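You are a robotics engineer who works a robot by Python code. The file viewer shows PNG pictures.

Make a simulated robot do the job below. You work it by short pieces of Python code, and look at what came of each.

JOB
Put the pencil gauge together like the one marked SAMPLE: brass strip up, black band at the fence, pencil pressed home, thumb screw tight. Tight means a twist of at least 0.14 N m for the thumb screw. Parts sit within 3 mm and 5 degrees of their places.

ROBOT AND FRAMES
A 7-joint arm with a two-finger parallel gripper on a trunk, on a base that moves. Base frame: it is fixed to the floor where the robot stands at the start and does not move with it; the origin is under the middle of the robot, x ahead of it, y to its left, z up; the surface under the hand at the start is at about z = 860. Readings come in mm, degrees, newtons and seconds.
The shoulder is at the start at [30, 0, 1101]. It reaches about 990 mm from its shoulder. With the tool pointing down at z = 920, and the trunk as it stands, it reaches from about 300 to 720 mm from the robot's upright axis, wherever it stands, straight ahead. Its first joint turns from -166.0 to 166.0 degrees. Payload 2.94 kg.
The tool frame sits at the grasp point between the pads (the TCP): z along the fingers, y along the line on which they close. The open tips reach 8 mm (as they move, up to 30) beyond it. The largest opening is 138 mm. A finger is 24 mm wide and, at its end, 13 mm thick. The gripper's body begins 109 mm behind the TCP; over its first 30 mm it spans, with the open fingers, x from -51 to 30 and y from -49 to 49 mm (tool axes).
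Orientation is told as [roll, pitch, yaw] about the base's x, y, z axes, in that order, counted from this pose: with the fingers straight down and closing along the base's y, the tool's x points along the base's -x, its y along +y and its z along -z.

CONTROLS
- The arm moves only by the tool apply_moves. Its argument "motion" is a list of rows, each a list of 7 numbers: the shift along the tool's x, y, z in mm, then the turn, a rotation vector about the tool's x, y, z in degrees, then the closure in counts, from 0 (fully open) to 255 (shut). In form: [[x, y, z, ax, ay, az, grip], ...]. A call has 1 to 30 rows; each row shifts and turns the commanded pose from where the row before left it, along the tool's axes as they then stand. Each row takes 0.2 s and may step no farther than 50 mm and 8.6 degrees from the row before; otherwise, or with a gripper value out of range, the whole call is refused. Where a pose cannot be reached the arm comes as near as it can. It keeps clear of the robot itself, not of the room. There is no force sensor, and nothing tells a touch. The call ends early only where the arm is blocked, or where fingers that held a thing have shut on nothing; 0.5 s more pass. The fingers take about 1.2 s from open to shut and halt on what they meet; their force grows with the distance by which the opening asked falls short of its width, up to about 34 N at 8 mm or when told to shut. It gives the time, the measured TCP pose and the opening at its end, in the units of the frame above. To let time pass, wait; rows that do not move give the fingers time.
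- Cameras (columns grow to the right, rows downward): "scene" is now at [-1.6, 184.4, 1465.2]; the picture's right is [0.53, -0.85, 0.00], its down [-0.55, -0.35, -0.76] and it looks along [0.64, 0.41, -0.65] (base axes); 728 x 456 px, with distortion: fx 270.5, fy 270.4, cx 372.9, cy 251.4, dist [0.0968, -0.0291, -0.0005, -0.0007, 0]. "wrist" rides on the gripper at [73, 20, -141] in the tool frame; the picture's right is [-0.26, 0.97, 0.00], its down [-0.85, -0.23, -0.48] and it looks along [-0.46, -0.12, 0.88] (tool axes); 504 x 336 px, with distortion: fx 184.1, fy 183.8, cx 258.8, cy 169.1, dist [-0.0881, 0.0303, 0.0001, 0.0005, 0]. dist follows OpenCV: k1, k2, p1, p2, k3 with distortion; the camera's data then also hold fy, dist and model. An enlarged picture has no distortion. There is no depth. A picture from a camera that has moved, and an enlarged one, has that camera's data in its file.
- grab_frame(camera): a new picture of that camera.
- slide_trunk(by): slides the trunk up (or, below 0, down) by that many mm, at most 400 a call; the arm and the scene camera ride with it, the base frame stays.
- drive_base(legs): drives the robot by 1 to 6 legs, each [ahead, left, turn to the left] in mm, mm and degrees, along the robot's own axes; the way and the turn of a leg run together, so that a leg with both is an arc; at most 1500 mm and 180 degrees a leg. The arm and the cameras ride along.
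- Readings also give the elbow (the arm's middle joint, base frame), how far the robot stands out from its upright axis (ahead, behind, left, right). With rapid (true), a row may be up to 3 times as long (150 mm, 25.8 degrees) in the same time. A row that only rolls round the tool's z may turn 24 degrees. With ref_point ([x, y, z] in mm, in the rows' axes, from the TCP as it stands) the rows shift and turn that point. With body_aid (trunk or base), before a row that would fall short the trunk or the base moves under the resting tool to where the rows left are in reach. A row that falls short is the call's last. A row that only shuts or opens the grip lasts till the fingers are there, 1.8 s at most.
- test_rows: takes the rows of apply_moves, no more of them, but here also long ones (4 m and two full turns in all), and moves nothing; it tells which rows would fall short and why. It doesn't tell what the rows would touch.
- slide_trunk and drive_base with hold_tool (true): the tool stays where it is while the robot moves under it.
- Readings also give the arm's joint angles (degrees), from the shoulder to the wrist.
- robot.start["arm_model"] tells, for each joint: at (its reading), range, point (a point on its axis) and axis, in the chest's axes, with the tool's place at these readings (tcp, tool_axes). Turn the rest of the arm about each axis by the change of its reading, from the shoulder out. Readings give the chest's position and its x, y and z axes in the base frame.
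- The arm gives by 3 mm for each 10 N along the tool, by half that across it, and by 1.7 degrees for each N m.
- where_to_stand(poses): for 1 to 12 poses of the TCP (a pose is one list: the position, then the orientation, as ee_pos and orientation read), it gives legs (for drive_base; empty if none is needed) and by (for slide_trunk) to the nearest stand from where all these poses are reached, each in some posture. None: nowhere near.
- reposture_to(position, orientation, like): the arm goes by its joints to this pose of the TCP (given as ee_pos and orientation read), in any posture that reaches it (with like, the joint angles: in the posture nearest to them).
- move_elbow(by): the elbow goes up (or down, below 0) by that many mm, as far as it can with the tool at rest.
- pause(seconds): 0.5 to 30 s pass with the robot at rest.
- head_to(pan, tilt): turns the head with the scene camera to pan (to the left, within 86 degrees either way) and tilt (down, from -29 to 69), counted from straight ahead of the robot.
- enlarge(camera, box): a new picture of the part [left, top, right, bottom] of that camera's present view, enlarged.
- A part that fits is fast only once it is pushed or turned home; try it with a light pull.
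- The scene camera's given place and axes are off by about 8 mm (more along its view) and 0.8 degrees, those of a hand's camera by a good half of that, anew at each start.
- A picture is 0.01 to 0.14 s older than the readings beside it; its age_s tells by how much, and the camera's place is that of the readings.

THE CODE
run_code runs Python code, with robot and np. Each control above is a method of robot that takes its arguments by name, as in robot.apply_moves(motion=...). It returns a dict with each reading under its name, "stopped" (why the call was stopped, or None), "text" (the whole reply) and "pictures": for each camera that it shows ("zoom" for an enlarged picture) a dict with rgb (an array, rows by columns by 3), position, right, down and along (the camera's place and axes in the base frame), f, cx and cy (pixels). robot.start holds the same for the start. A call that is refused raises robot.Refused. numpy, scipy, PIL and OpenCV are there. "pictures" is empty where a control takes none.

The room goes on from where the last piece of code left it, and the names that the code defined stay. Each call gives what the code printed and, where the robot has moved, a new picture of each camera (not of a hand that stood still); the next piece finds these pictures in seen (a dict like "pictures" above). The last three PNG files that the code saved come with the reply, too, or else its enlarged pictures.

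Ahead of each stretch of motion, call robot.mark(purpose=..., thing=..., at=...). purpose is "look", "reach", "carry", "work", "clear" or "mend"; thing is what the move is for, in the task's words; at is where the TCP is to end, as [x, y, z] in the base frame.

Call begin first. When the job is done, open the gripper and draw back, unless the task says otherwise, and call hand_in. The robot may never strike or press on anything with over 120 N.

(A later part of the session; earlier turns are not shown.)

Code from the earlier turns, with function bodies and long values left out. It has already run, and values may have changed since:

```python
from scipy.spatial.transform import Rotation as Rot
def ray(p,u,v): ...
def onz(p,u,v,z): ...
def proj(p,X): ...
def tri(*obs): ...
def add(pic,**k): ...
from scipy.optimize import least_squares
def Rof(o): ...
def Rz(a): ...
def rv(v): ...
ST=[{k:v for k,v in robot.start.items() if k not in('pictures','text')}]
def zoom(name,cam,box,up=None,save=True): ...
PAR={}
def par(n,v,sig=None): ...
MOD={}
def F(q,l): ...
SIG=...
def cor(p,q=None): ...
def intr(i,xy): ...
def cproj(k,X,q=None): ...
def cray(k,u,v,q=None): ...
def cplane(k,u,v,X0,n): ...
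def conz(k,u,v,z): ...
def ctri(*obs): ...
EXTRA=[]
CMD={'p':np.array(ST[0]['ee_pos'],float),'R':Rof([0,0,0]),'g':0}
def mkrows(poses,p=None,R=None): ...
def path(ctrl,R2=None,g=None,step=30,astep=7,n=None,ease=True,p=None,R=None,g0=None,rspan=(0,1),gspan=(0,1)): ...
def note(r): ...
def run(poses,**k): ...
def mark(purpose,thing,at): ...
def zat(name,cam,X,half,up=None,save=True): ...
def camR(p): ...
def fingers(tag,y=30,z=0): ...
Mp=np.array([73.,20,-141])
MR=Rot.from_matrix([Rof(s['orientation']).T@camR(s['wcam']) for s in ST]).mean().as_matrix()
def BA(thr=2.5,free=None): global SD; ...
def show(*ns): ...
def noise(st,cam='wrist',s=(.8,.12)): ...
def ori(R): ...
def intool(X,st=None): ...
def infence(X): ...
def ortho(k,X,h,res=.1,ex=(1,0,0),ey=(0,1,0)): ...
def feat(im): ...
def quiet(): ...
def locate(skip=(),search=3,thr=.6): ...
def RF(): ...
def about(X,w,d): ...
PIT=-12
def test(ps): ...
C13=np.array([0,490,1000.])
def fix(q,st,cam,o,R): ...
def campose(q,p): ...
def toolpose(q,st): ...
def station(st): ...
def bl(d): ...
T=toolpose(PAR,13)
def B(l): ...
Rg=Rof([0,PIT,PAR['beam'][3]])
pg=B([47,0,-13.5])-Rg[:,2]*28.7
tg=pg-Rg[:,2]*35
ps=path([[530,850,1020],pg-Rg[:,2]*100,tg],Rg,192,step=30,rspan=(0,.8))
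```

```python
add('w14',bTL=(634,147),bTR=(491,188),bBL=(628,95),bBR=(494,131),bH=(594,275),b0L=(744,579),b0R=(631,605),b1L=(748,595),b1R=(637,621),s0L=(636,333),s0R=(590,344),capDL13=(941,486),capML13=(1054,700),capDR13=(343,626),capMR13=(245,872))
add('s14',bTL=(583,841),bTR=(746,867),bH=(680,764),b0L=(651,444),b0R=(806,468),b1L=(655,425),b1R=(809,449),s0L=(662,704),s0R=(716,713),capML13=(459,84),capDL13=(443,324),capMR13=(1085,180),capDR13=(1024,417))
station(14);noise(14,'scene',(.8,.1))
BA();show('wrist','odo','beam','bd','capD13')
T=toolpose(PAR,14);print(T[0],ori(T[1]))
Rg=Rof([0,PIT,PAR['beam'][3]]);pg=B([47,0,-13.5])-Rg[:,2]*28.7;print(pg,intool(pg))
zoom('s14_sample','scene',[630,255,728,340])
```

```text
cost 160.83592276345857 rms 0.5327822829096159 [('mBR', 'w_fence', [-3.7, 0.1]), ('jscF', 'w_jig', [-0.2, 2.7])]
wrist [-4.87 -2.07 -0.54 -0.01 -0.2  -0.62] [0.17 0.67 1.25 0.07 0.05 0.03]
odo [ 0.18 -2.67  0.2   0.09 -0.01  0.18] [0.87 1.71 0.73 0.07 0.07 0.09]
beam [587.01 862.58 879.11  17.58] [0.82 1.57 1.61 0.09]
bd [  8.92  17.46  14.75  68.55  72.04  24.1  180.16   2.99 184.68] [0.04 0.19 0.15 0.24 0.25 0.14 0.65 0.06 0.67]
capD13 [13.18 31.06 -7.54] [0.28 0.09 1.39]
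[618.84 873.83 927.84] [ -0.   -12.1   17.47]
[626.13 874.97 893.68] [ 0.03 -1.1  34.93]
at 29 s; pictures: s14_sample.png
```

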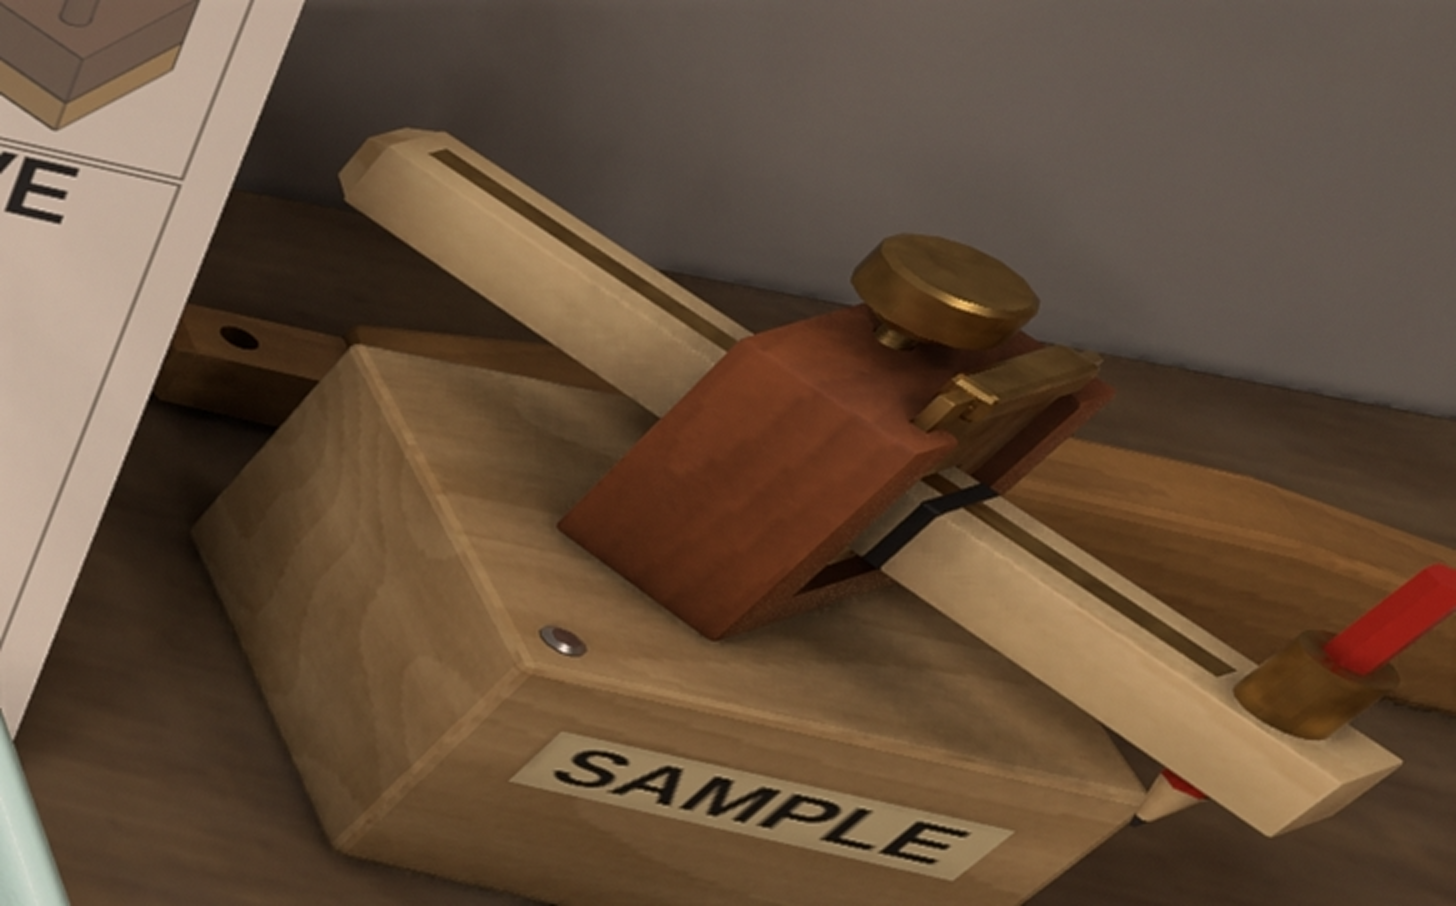

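```python
SP={}
for n,a,b in[('FLb',(535,661),(717,641)),('BLb',(433,548),(556,526)),('FLt',(608,374),(918,456)),('FRt',(926,315),(1116,395)),('BLt',(503,264),(740,338)),('b0L',(709,471),(939,517)),('b1L',(698,459),(921,503)),('b0R',(800,452),(1001,494)),('b1R',(789,440),(985,483)),('eTL',(949,731),(1336,787)),('eTR',(1047,706),(1403,761)),('eBL',(922,812),(1271,837)),('s1L',(404,110),(428,153)),('knob',(718,162),(959,268)),('tip',(882,839),(1133,826)),('winTL',(682,437),(902,487))]:
    SP[n],e=ctri(('s_sample',*a),('s14_sample',*b))
d=SP['s1L']-(SP['eTL']*2/3+SP['eTR']/3);ya=np.degrees(np.arctan2(d[1],d[0]));o=(SP['FLt']+SP['FRt'])/2;print(ya,o)
for n in SP: print(n,Rz(ya).T@(SP[n]-o))
ex=Rz(ya)[:,0];ey=Rz(ya)[:,1]
print('pencil top',Rz(ya).T@(cplane('s_sample',1013,452,o,ey)-o), 'plate at beam',Rz(ya).T@(conz('s_sample',682,437,SP['b1L'][2])-o))
CMD.update(p=T[0].copy(),R=Rof(ori(T[1])))
mark('reach','beam with the brass strip',pg)
ps=path([pg],Rg,200,step=12)
run(ps+[(pg,Rg,255),(pg,Rg,255)])
zoom('w15','wrist',[185,105,385,240])
zat('s15','scene',B([45,0,10]),80)
```

```text
48.08310230122346 [725.58 277.92 993.26]
FLb [  0.17  28.27 -60.24]
BLb [ 33.42  28.82 -60.61]
FLt [-0.28 29.65  0.27]
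FRt [  0.28 -29.65  -0.27]
BLt [33.59 28.92 -0.46]
b0L [ -4.3    8.02 -21.05]
b1L [ -0.72   7.82 -21.01]
b0R [ -4.29  -8.95 -20.11]
b1R [ -1.34  -8.63 -19.76]
eTL [-72.66   7.82 -21.76]
eTR [-72.75  -9.2  -20.37]
eBL [-72.96   7.91 -37.84]
s1L [107.17   2.15 -20.72]
knob [24.79 -0.85 20.2 ]
tip [-58.27  -0.35 -57.97]
winTL [  3.02   9.11 -19.28]
pencil top [-58.42   0.    20.12] plate at beam [  5.21   7.26 -21.01]
st 15 t 31.5 pos [626.3, 877.5, 891.0] [-0.1, -11.8, 17.8] gap 17.9 | cmd [626.13 874.97 893.68] [  0.   -12.    17.58] stopped None 
   joints [-31.5, 60.8, 5.7, 49.7, -9.7, 58.5, 19.8] chest [-17.4, 489.3, 1101.6] base [-17.0, 491.1, -0.2]
at 32 s; pictures: scene, wrist, w15.png, s15.png
```

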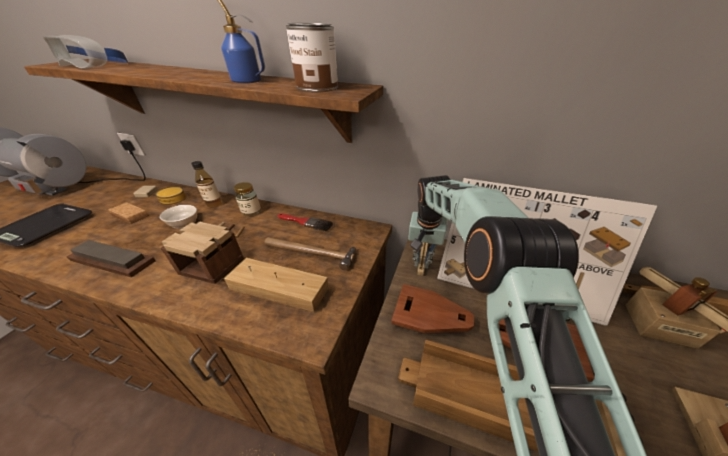

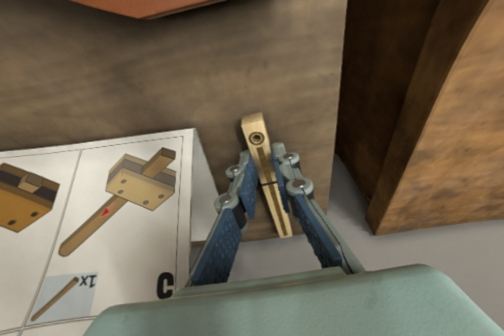

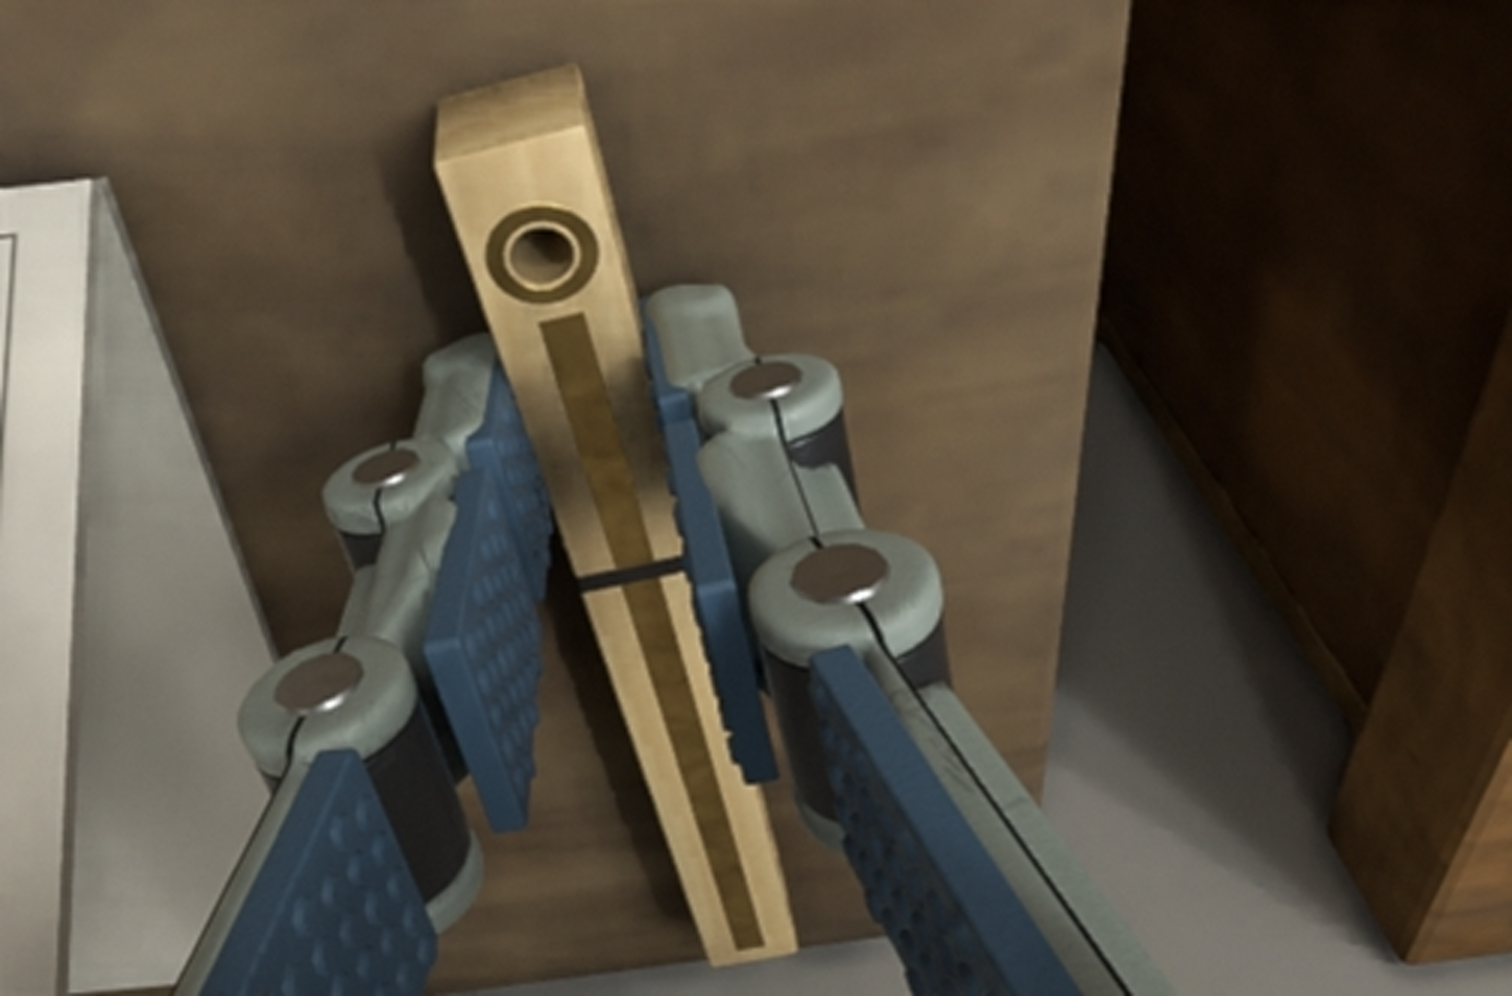

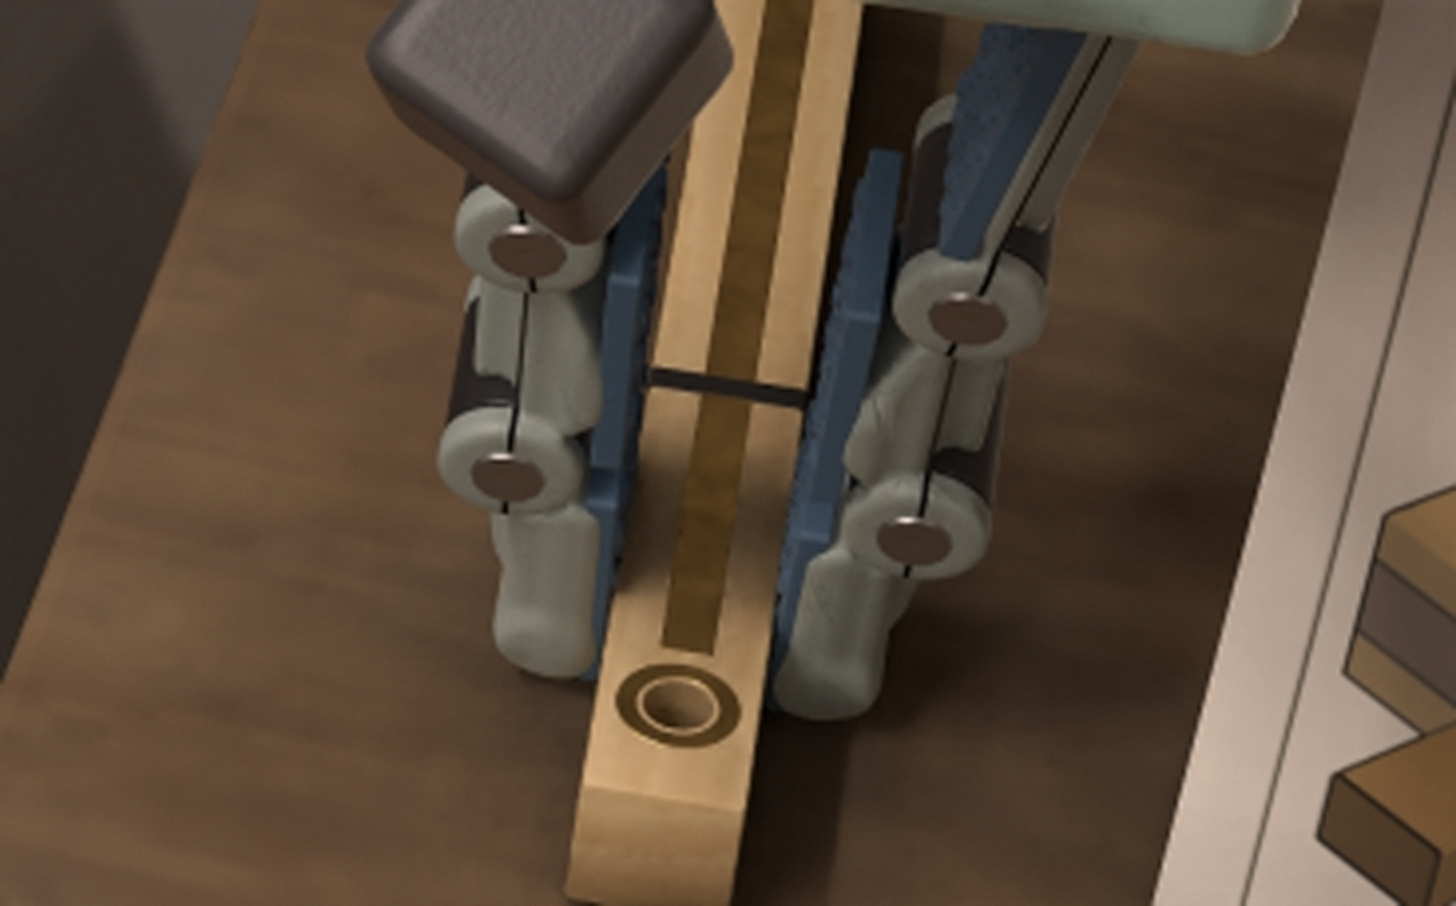

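```python
def fitbeam(obs,st,x0=None):
    T=toolpose(PAR,st);L=bl(PAR['bd'])
    o0,Rb0=x0 or (Rg.T@(PAR['beam'][:3]-pg),Rg.T@Rz(PAR['beam'][3]))
    def res(x):
        o=o0+x[:3];R=Rb0@rv(x[3:])
        return np.concatenate([(cproj(k,T[0]+T[1]@(o+R@L[n]))-uv)/1.5 for k,d in obs.items() for n,uv in d.items()]+[x/[3,1,3,1,3,1]])
    s=least_squares(res,np.zeros(6),loss='soft_l1');print('beam in tool',s.x,'rms',np.sqrt((s.fun**2).mean()),np.sqrt(np.diag(np.linalg.inv(s.jac.T@s.jac))))
    return o0+s.x[:3],Rb0@rv(s.x[3:])
BT=fitbeam({'w15':dict(bTL=(586,124),bTR=(433,167),bBL=(578,63),bBR=(437,102),bH=(542,255),b0R=(579,578),b1R=(584,592),s0L=(583,312),s0R=(538,323),s1L=(763,946),s1R=(737,950),cL=(798,953),cR=(713,967))},15)
def beampose(xend,dy=0,dz=0,pitch=0):
    "tool pose that puts the beam's pencil-end top centre at fence x = xend"
    Rb=RF()@rv([0,pitch,0]);ob=F(PAR,[xend,.2+dy,-21.45+dz]);R=Rb@BT[1].T;return ob-R@BT[0],R
pe,Re=beampose(-188-6,0,4);print(pe,ori(Re))
p0=CMD['p'].copy();R=CMD['R'];ub=Rz(17.6)[:,0]
a=[(p0+[0,0,z]-ub*b,R,255) for z,b in((3,0),(10,1),(22,5))];p1=a[-1][0]
b=path([p1+[0,0,60]-ub*40,[330,830,1000],[380,800,1000],[440,500,1000],[320,200,1020],pe+[0,0,50],pe],Re,p=p1,step=45,rspan=(.3,.9))
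ps=a+b;print(len(ps),test(ps))
cA=np.array([601,812,862.]);cu=np.array([66,-419,0.]);cv_=np.array([149,23.5,262]);G=np.array([cA+cu*i+cv_*j for i in np.linspace(0,1,80) for j in np.linspace(0,1,50)])
for p,R,g in ps:
    pts=np.array([p+R@(BT[0]+BT[1]@[x,-9,-17]) for x in np.linspace(0,188,20)])
    print(p.round(),round(np.linalg.norm(pts[:,None]-G,axis=2).min()),end='; ')
print(ctri(('s_left',688,688),('w_left',1160,25)))
```

```text
beam in tool [-0.89  0.15  0.11 -0.12 -0.12 -0.15] rms 0.7535520307756751 [0.21 0.12 0.74 0.49 0.17 0.07]
[300.83 187.26 930.69] [  0.12 -11.88  13.36]
28 every row is in reach
[626. 875. 897.] 44; [625. 875. 904.] 44; [621. 873. 916.] 45; [608. 870. 929.] 47; [589. 866. 940.] 50; [566. 861. 950.] 53; [539. 854. 960.] 55; [510. 843. 969.] 54; [481. 827. 977.] 49; [453. 803. 984.] 53; [431. 771. 989.] 71; [415. 734. 993.] 92; [403. 692. 996.] 109; [395. 649. 998.] 122; [389. 605. 999.] 135; [ 383.  561. 1000.] 146; [ 377.  517. 1000.] 157; [ 371.  473. 1000.] 168; [ 364.  431. 1000.] 179; [358. 390. 998.] 189; [350. 352. 996.] 200; [342. 315. 994.] 211; [334. 282. 990.] 227; [326. 251. 985.] 245; [317. 224. 977.] 263; [309. 203. 966.] 279; [303. 190. 949.] 287; [301. 187. 931.] 287; (array([334.1 , 380.13, 914.59]), [0.22, 0.22])
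at 32 s; pictures: scene, wrist
```

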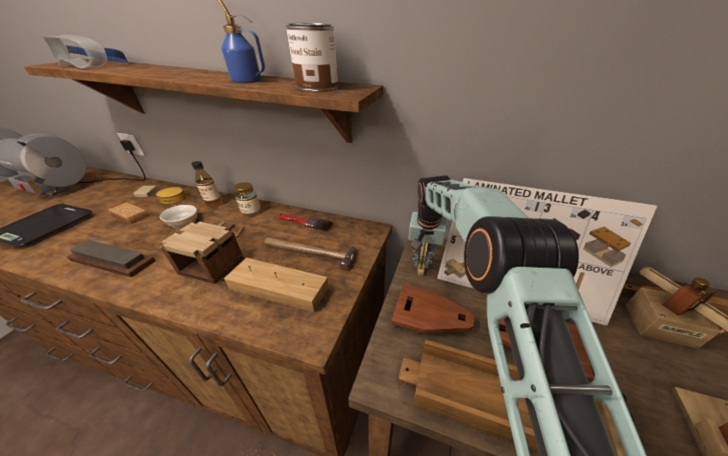

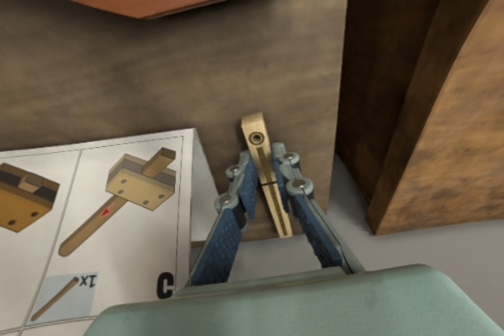

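```python
uf=RF()[:,0]
pe,Re=beampose(-188-8,0,4)
b=path([p1+[0,0,60]-ub*40,[330,830,985],[380,800,985],[450,500,985],[245,280,985],pe+[0,0,35]-uf*25,pe],Re,p=p1,step=45,rspan=(.3,.9))
ps=a+b;msg=test(ps);print(len(ps),msg);dc=[];df=[]
for p,R,g in ps:
    pts=np.array([p+R@(BT[0]+BT[1]@[x,-9,-17]) for x in np.linspace(0,188,20)])
    q=np.array([infence(x) for x in pts]);d=np.linalg.norm(q-np.clip(q,[0,-30,-60],[33,30,11]),axis=1).min()
    dc.append(np.linalg.norm(pts[:,None]-G,axis=2).min());df.append(d);print(p.round(),round(dc[-1]),round(d),end='; ')
assert 'every row' in msg and min(dc)>35 and min(df[:-1])>12
mark('carry','beam with the brass strip',pe)
run(ps)
mark('look','fence',pe)
note(robot.head_to(pan=-42,tilt=40.5));
```

```text
28 every row is in reach
[626. 875. 897.] 44 606; [625. 875. 904.] 44 606; [621. 873. 916.] 45 604; [608. 870. 929.] 47 598; [589. 866. 939.] 50 592; [566. 861. 948.] 53 584; [539. 854. 956.] 55 575; [510. 843. 963.] 54 564; [480. 828. 970.] 49 549; [452. 804. 975.] 50 528; [429. 773. 978.] 67 500; [411. 736. 980.] 88 468; [398. 696. 982.] 106 432; [387. 654. 982.] 121 394; [377. 611. 982.] 135 355; [368. 568. 982.] 149 316; [359. 525. 982.] 162 277; [349. 483. 981.] 175 239; [339. 442. 979.] 189 202; [330. 402. 978.] 202 165; [320. 364. 976.] 216 131; [310. 329. 973.] 229 98; [302. 295. 970.] 243 67; [295. 265. 966.] 259 38; [289. 237. 961.] 275 14; [287. 213. 955.] 288 14; [289. 193. 945.] 295 16; [299. 187. 931.] 289 8; st 16 t 37.6 pos [300.5, 187.0, 931.4] [0.0, -11.7, 13.3] gap 17.9 | cmd [298.88 186.8  930.69] [  0.12 -11.88  13.36] stopped None 
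   joints [24.2, 19.3, -32.7, 121.8, 32.6, 42.3, -93.4] chest [-17.6, 489.3, 1101.7] base [-17.0, 491.1, -0.2]
st 17 t 39.4 pos [300.6, 187.1, 931.7] [0.0, -11.7, 13.3] gap 17.9 | cmd [298.88 186.8  930.69] [  0.12 -11.88  13.36] stopped None 
   joints [24.2, 19.2, -32.7, 121.8, 32.6, 42.2, -93.4] chest [-17.4, 489.3, 1101.6] base [-17.0, 491.1, -0.2]
at 39 s; pictures: scene, wrist
```

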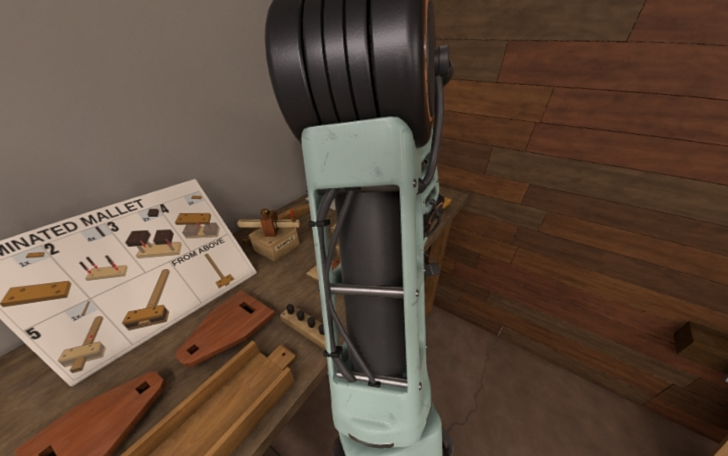

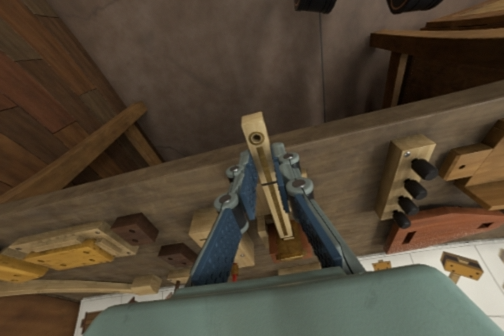

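```python
print(ST[-1]['elbow'])
zoom('w17','wrist',[185,105,385,240])
zoom('w17_tip','wrist',[245,205,335,268])
zoom('w17_R','wrist',[370,130,504,260],2)
```

```text
[137.4, 409.5, 1432.6]
at 39 s; pictures: w17.png, w17_tip.png, w17_R.png
```

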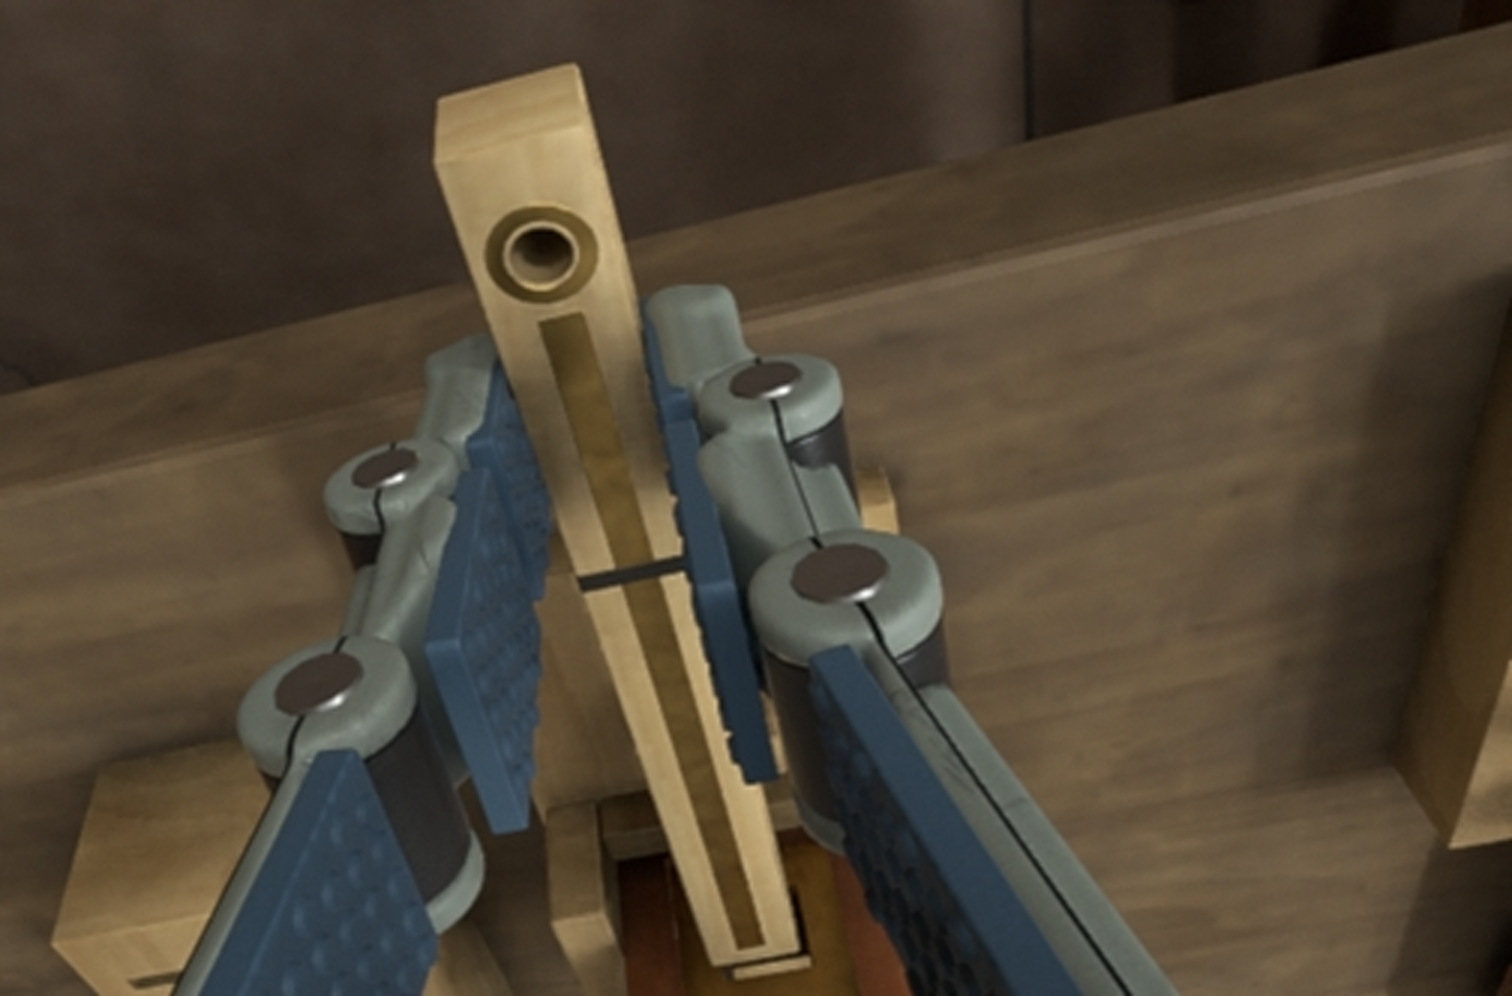

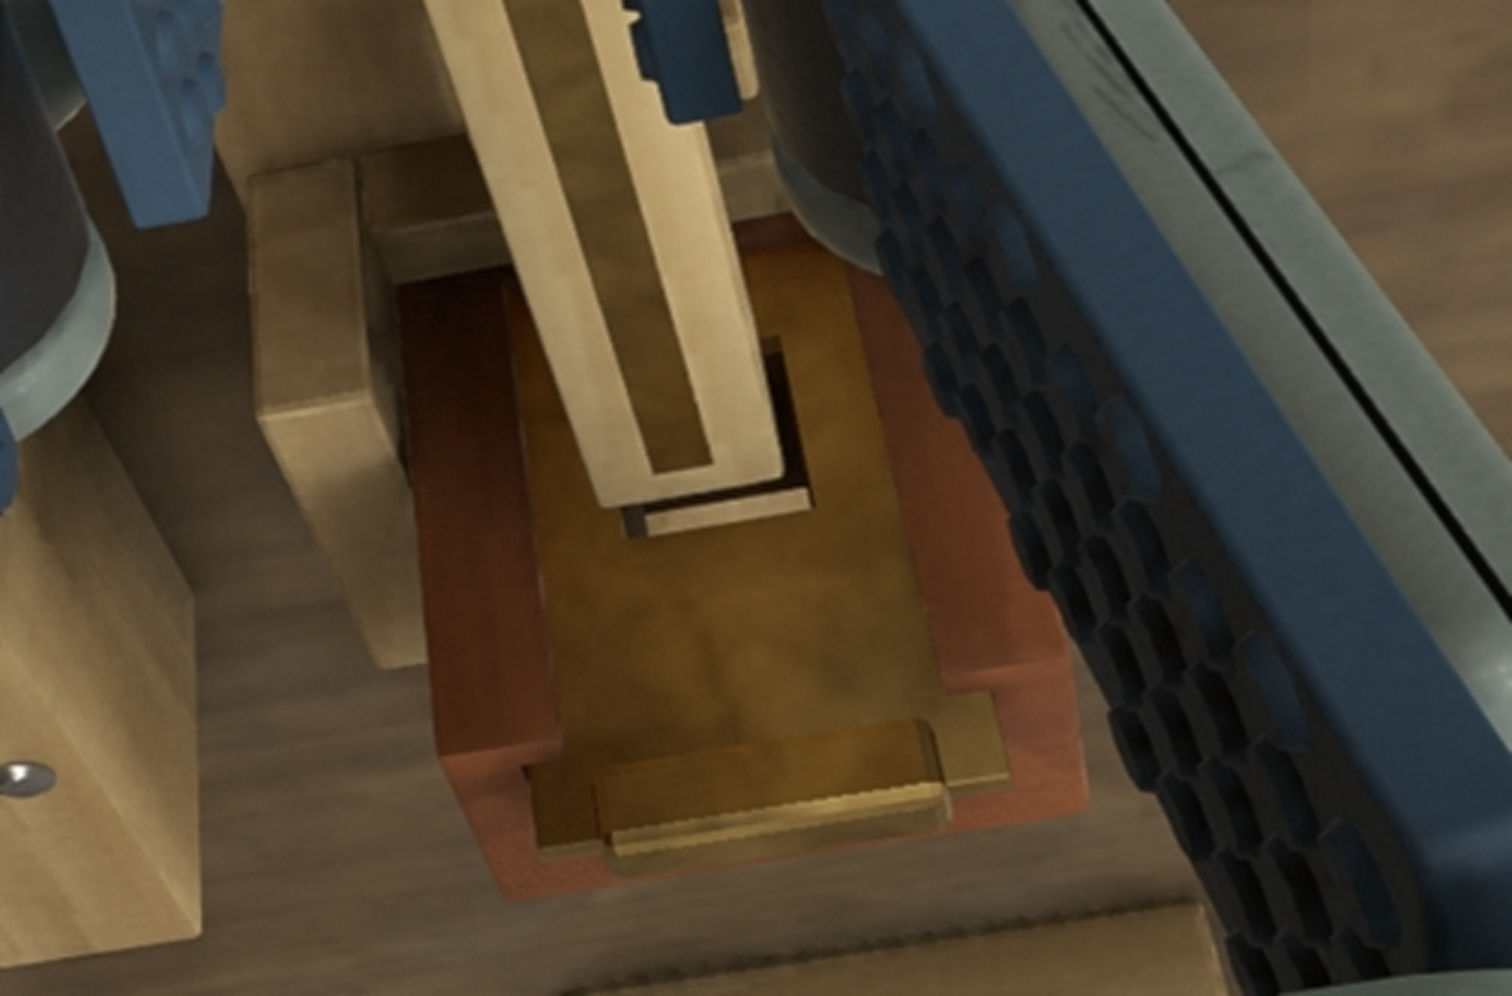

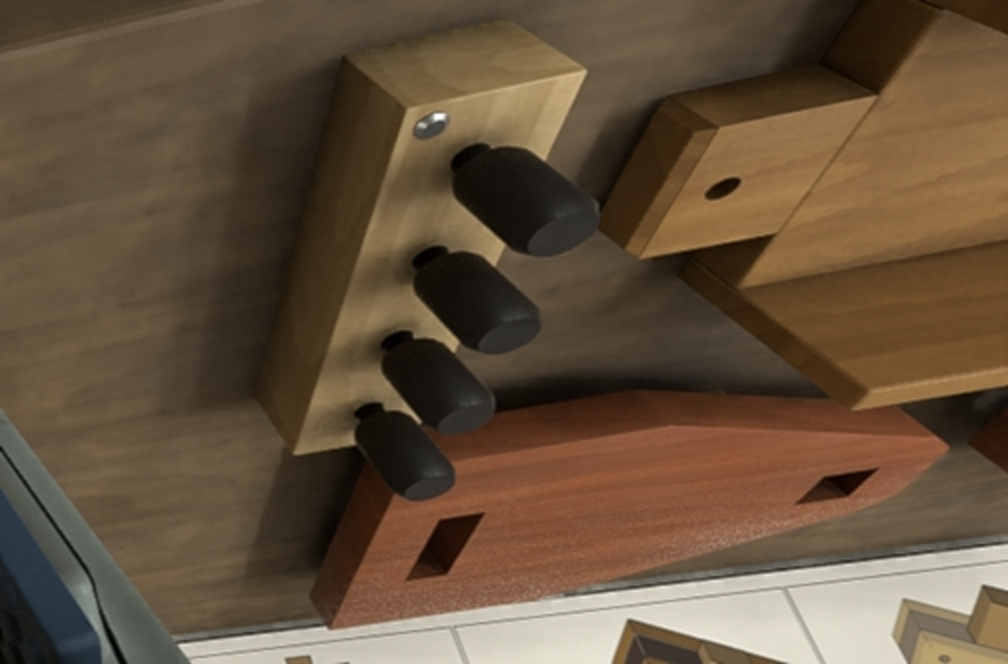

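```python
zoom('w17_L','wrist',[0,190,245,300])
for n,l in dict(wTL=[3.7,10.1,-21.2],wTR=[3.7,-9.1,-21.25],wBL=[3.7,10.1,-40.4],wBR=[3.7,-9.15,-40.35]).items(): MOD[n]=lambda q,T,l=l:F(q,l);SIG[n]=3
add('w17_tip',hscL=(24,779),hBL=(202,936),wTL=(816,507),wTR=(627,540),wBL=(779,336),fFR=(440,756),fFL=(1071,660),gFR=(523,766))
add('w17_R',k1=(432,125),t1=(722,188),e1=(484,512),e2=(440,521),e3=(406,581),e4=(447,573))
station(17);BA();show('odo','nwrist17','fence','wrist')
T=toolpose(PAR,17);print(T[0],ori(T[1]),T[0]-CMD['p'])
ob17={'w17':dict(bTL=(586,123),bTR=(433,166),bBL=(578,62),bBR=(437,101),bH=(542,254),b0R=(579,578),b1R=(584,592),s0L=(583,312),s0R=(538,323)),'w17_tip':dict(s1L=(713,463),s1R=(654,475),cL=(785,477),cR=(602,509))}
BT=fitbeam(ob17,17,BT)
def beamnow(st=None):
    T=toolpose(PAR,st or len(ST)-1);o=T[0]+T[1]@BT[0];R=T[1]@BT[1]
    print('end',infence(o),'band',infence(o+R@[72.04,0,0]),'tip',infence(o+R@[184.7,0,0]),'rot',Rot.from_matrix(RF().T@R).as_rotvec(degrees=True));return o,R
beamnow();
```

```text
cost 170.9679068868927 rms 0.544947613420465 [('mBR', 'w_fence', [-3.8, 0.1]), ('jscF', 'w_jig', [-0.2, 2.6])]
odo [-0.21 -1.61  0.21  0.09  0.    0.12] [0.65 0.82 0.61 0.06 0.07 0.07]
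nwrist17 [-0.46  0.67 -0.13  0.03  0.06 -0.01] [0.51 0.55 0.48 0.07 0.08 0.07]
fence [450.71 222.42 933.78  13.24] [0.25 0.31 1.36 0.08]
wrist [-4.88 -1.99 -0.72  0.   -0.2  -0.62] [0.16 0.66 1.24 0.07 0.05 0.03]
[301.17 185.61 931.4 ] [  0.11 -11.77  13.43] [ 2.28 -1.19  0.71]
beam in tool [ 0.18  0.03 -0.49 -0.05  0.11  0.06] rms 0.6881075220531592 [0.2  0.12 0.7  0.41 0.15 0.04]
end [-194.46   -1.53  -16.27] band [-122.43   -1.36  -16.56] tip [ -9.77  -1.11 -17.  ] rot [-0.06  0.22  0.13]
at 39 s; pictures: w17_L.png
```

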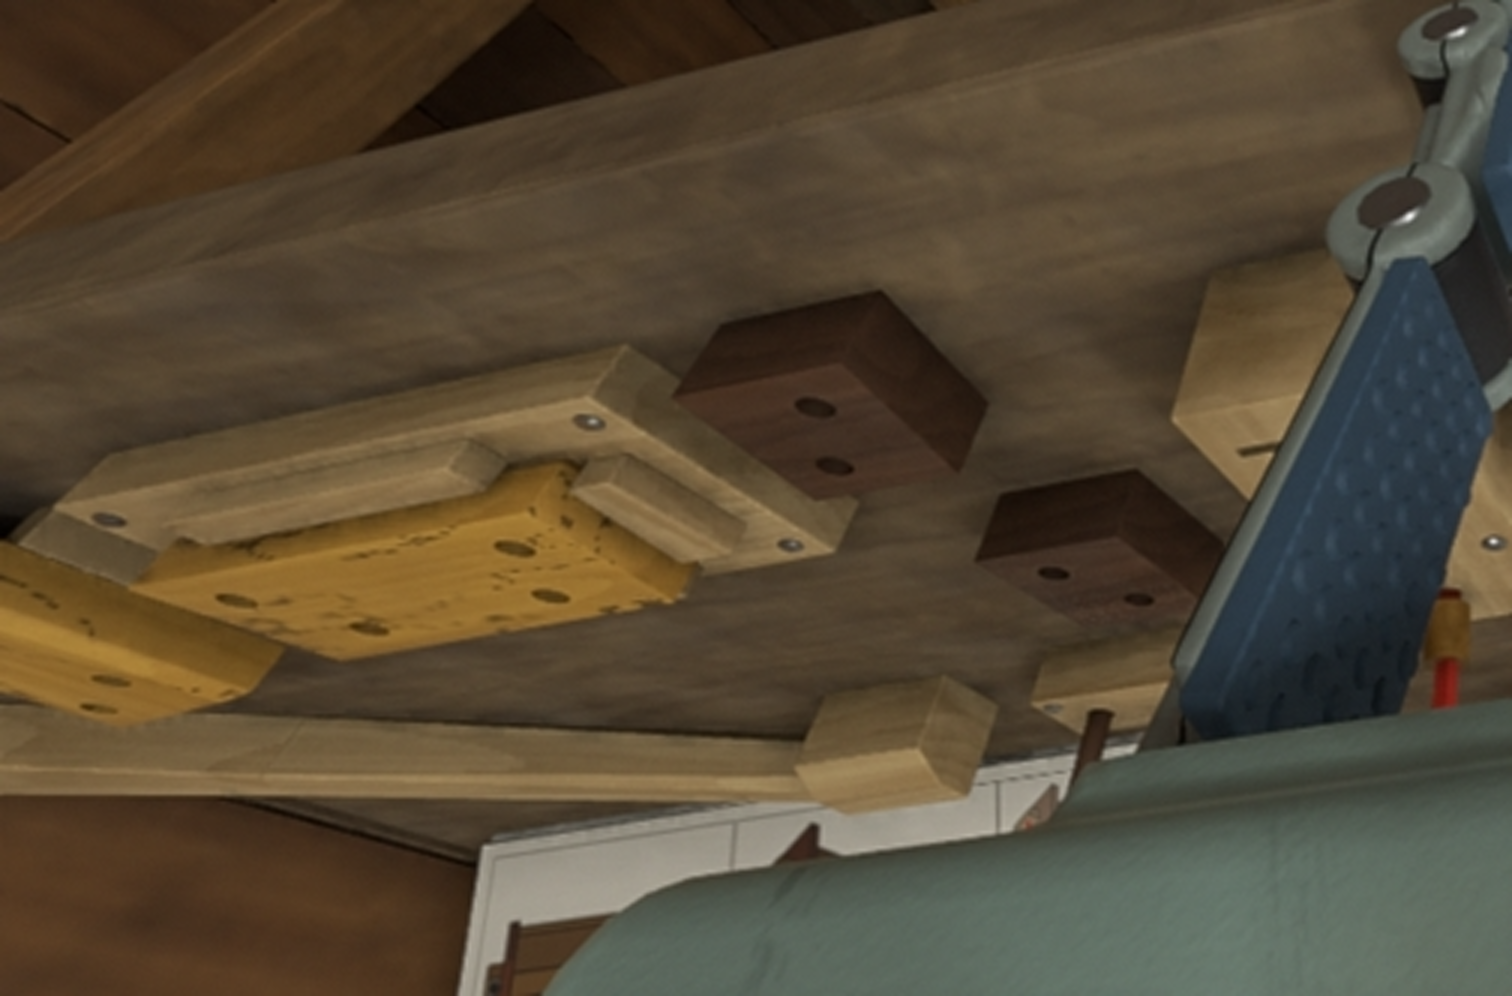

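```python
add('w17_L',b4=(815,407),b3=(834,465),b2=(1053,573),b1=(1138,600),y2=(589,422),y1=(791,545),y3=(110,520),y5=(514,548),y4=(551,596),y6=(236,601),hscL=(1494,542))
BA();T=toolpose(PAR,17);BT=fitbeam(ob17,17);o,Rb=beamnow()
CMD.update(p=T[0].copy(),R=Rof(ori(T[1])))
pa,Ra=beampose(-184.7-2,0,.2);pb,_=beampose(-184.7+15,0,0)
a=path([pa-uf*4,pa],Ra,step=4)
ps=a+path([pb],p=pa,R=Ra,step=2.5,ease=False)
mark('carry','beam with the brass strip',pb)
run(ps)
zoom('w18_tip','wrist',[245,195,345,268])
zoom('w18_R','wrist',[370,120,504,250],2)
zoom('w18_L','wrist',[0,180,245,290])
```

```text
cost 177.43122077984523 rms 0.5525718032581031 [('mBR', 'w_fence', [-3.7, 0.1]), ('jscF', 'w_jig', [-0.2, 2.6])]
beam in tool [-0.65 -0.4  -0.46 -0.15  0.01 -0.07] rms 0.6951618320894617 [0.2  0.12 0.7  0.41 0.15 0.04]
end [-194.59   -1.38  -16.13] band [-122.56   -1.24  -16.45] tip [ -9.9   -1.03 -16.94] rot [-0.08  0.25  0.11]
st 18 t 41.8 pos [317.2, 193.1, 928.3] [0.1, -11.6, 13.4] gap 17.9 | cmd [324.82 192.81 926.35] [  0.15 -12.01  13.3 ] stopped None 
   joints [22.7, 20.5, -31.8, 120.7, 32.7, 41.8, -91.0] chest [-19.4, 490.8, 1101.0] base [-17.1, 491.1, -0.2]
at 42 s; pictures: scene, wrist, w18_tip.png, w18_R.png, w18_L.png
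```

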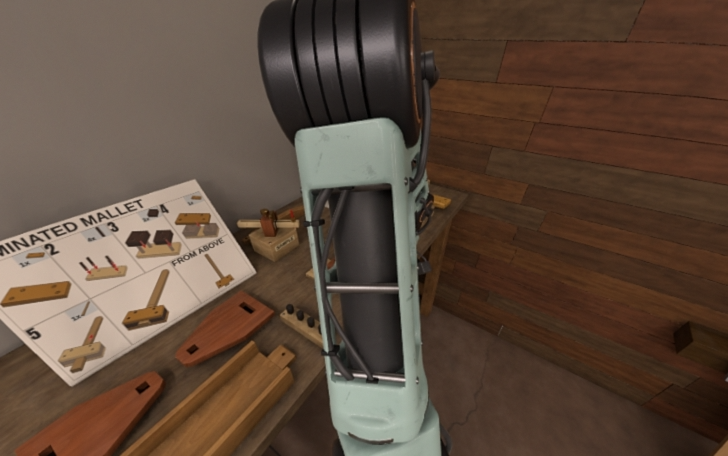

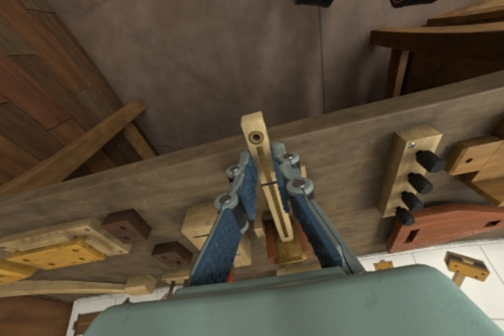

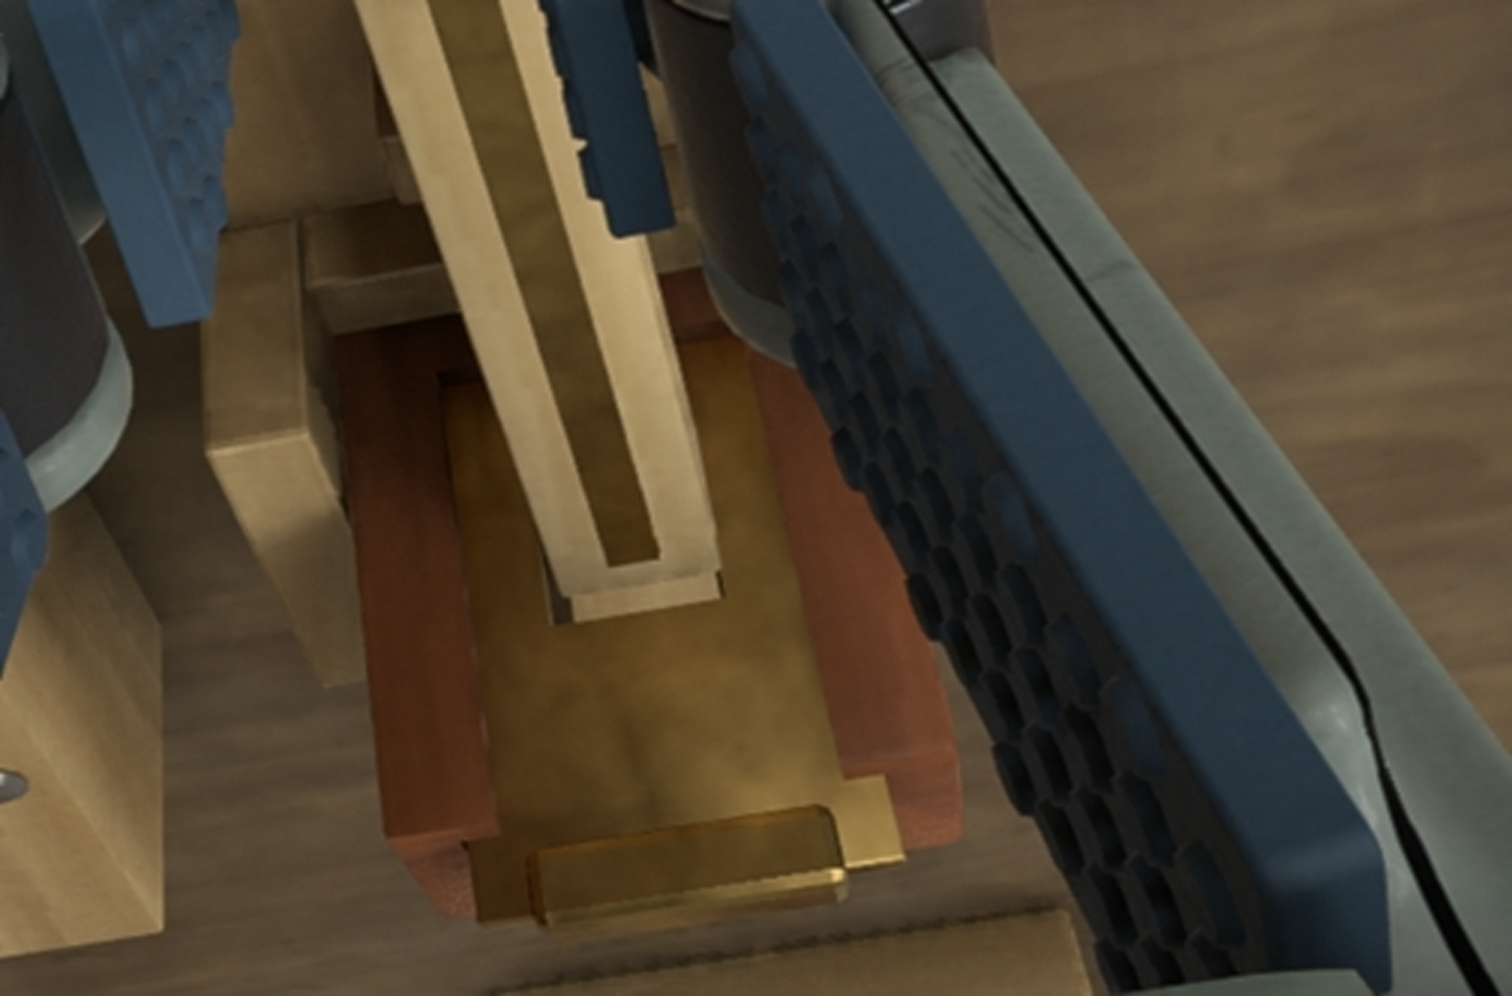

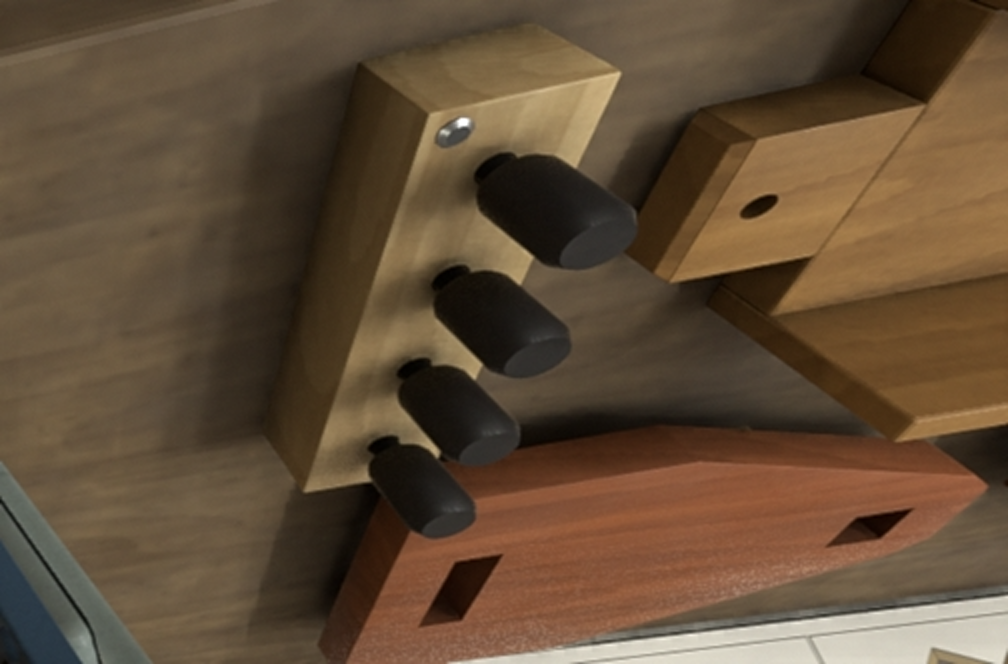

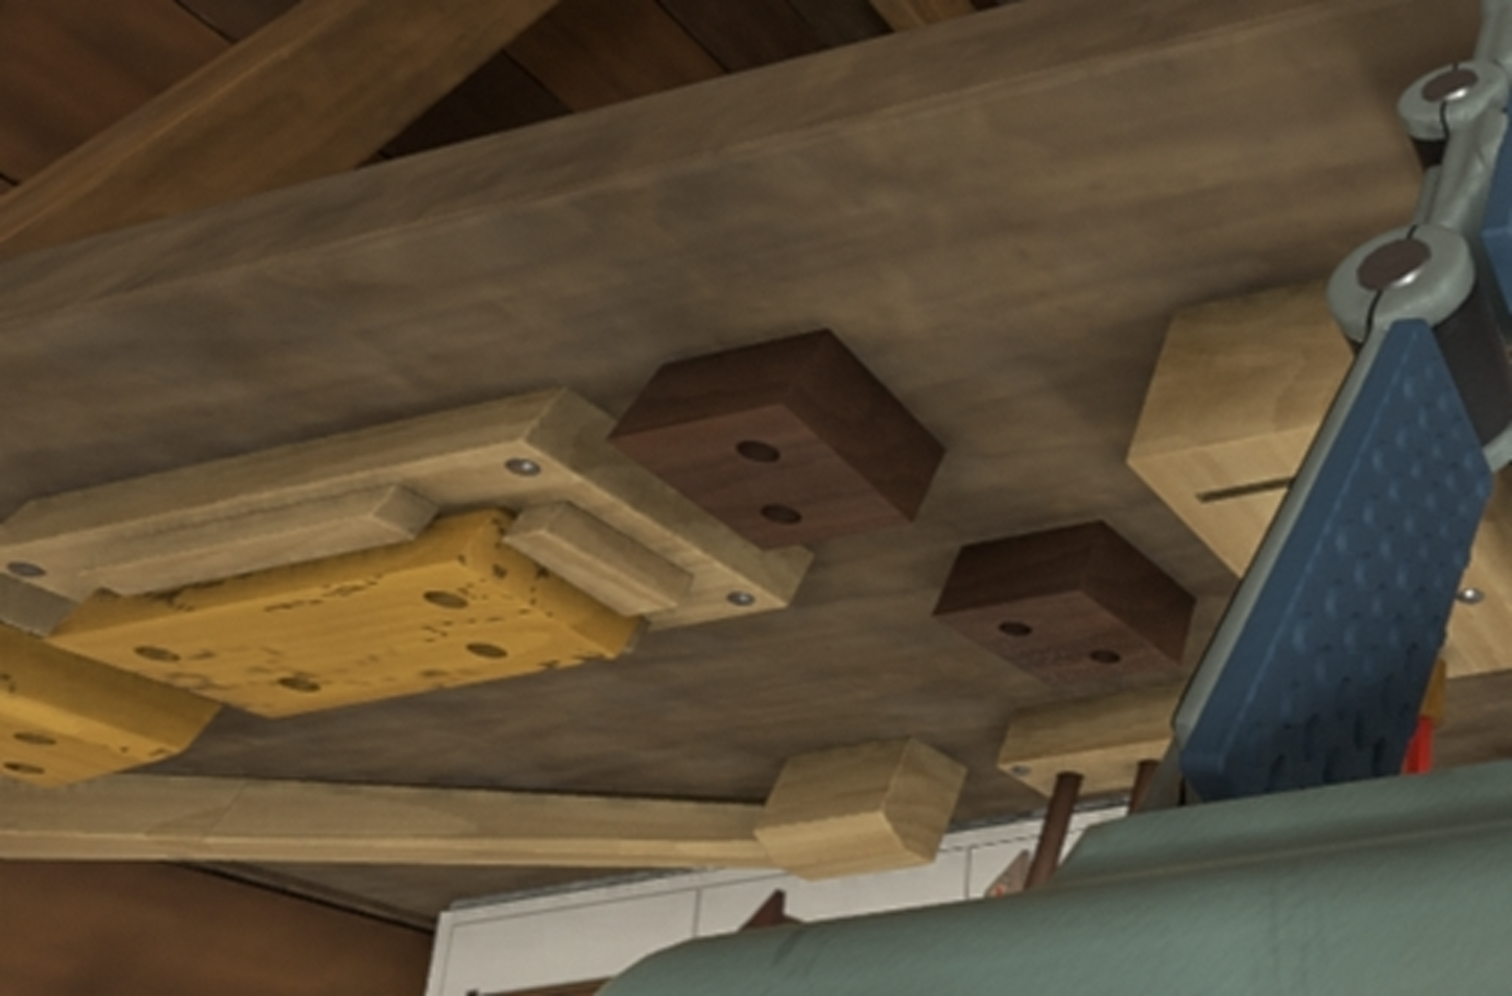

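```python
add('w18_R',k1=(455,132),t1=(759,207),e1=(503,553),e2=(456,562),e3=(419,627),e4=(463,618))
add('w18_L',b4=(758,451),b3=(781,514),b2=(1015,629),b1=(1104,656),y2=(522,466),y1=(740,599),y3=(25,569),y5=(445,599),y4=(487,651),y6=(157,653),hscL=(1469,595))
add('w18_tip',hBL=(164,931))
station(18);BA(free=['nwrist18']);T=toolpose(PAR,18);print(T[0],ori(T[1]),RF().T@(T[0]-CMD['p']))
zoom('w18','wrist',[185,105,385,240])
def fitfence(obs,extra={}):
    def res(x):
        r=[]
        for k,d in obs.items():
            for n,uv in d.items():
                l=np.array(extra[n],float) if n in extra else infence(MOD[n](PAR,None));c=np.array([33,0,-50.])
                r.append((cproj(k,F(PAR,c+x[:3]+rv(x[3:])@(l-c)))-uv)/2)
        return np.concatenate(r+[x/[.7,.7,3,2,8,2]])
    s=least_squares(res,np.zeros(6));print('fence shift/turn',s.x,'rms',np.sqrt((s.fun**2).mean()));return s.x
fitfence({'w18_tip':dict(wTL=(724,598),wTR=(553,626),fFR=(385,838),fFL=(953,741),gFR=(462,841),flR=(437,371))},dict(flR=[0,-17.7,-49.3]))
zoom('w18_tip2','wrist',[258,215,318,255])
```

```text
cost 187.14604886189397 rms 0.5521244328965544 [('mBR', 'w_fence', [-3.7, 0.1]), ('jscF', 'w_jig', [-0.2, 2.6])]
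[316.82 191.23 927.99] [  0.07 -11.46  13.48] [-8.15  0.29  1.64]
fence shift/turn [ 0.92 -0.13  1.04 -0.21  7.05 -0.17] rms 2.266438822185747
at 42 s; pictures: w18.png, w18_tip2.png
```

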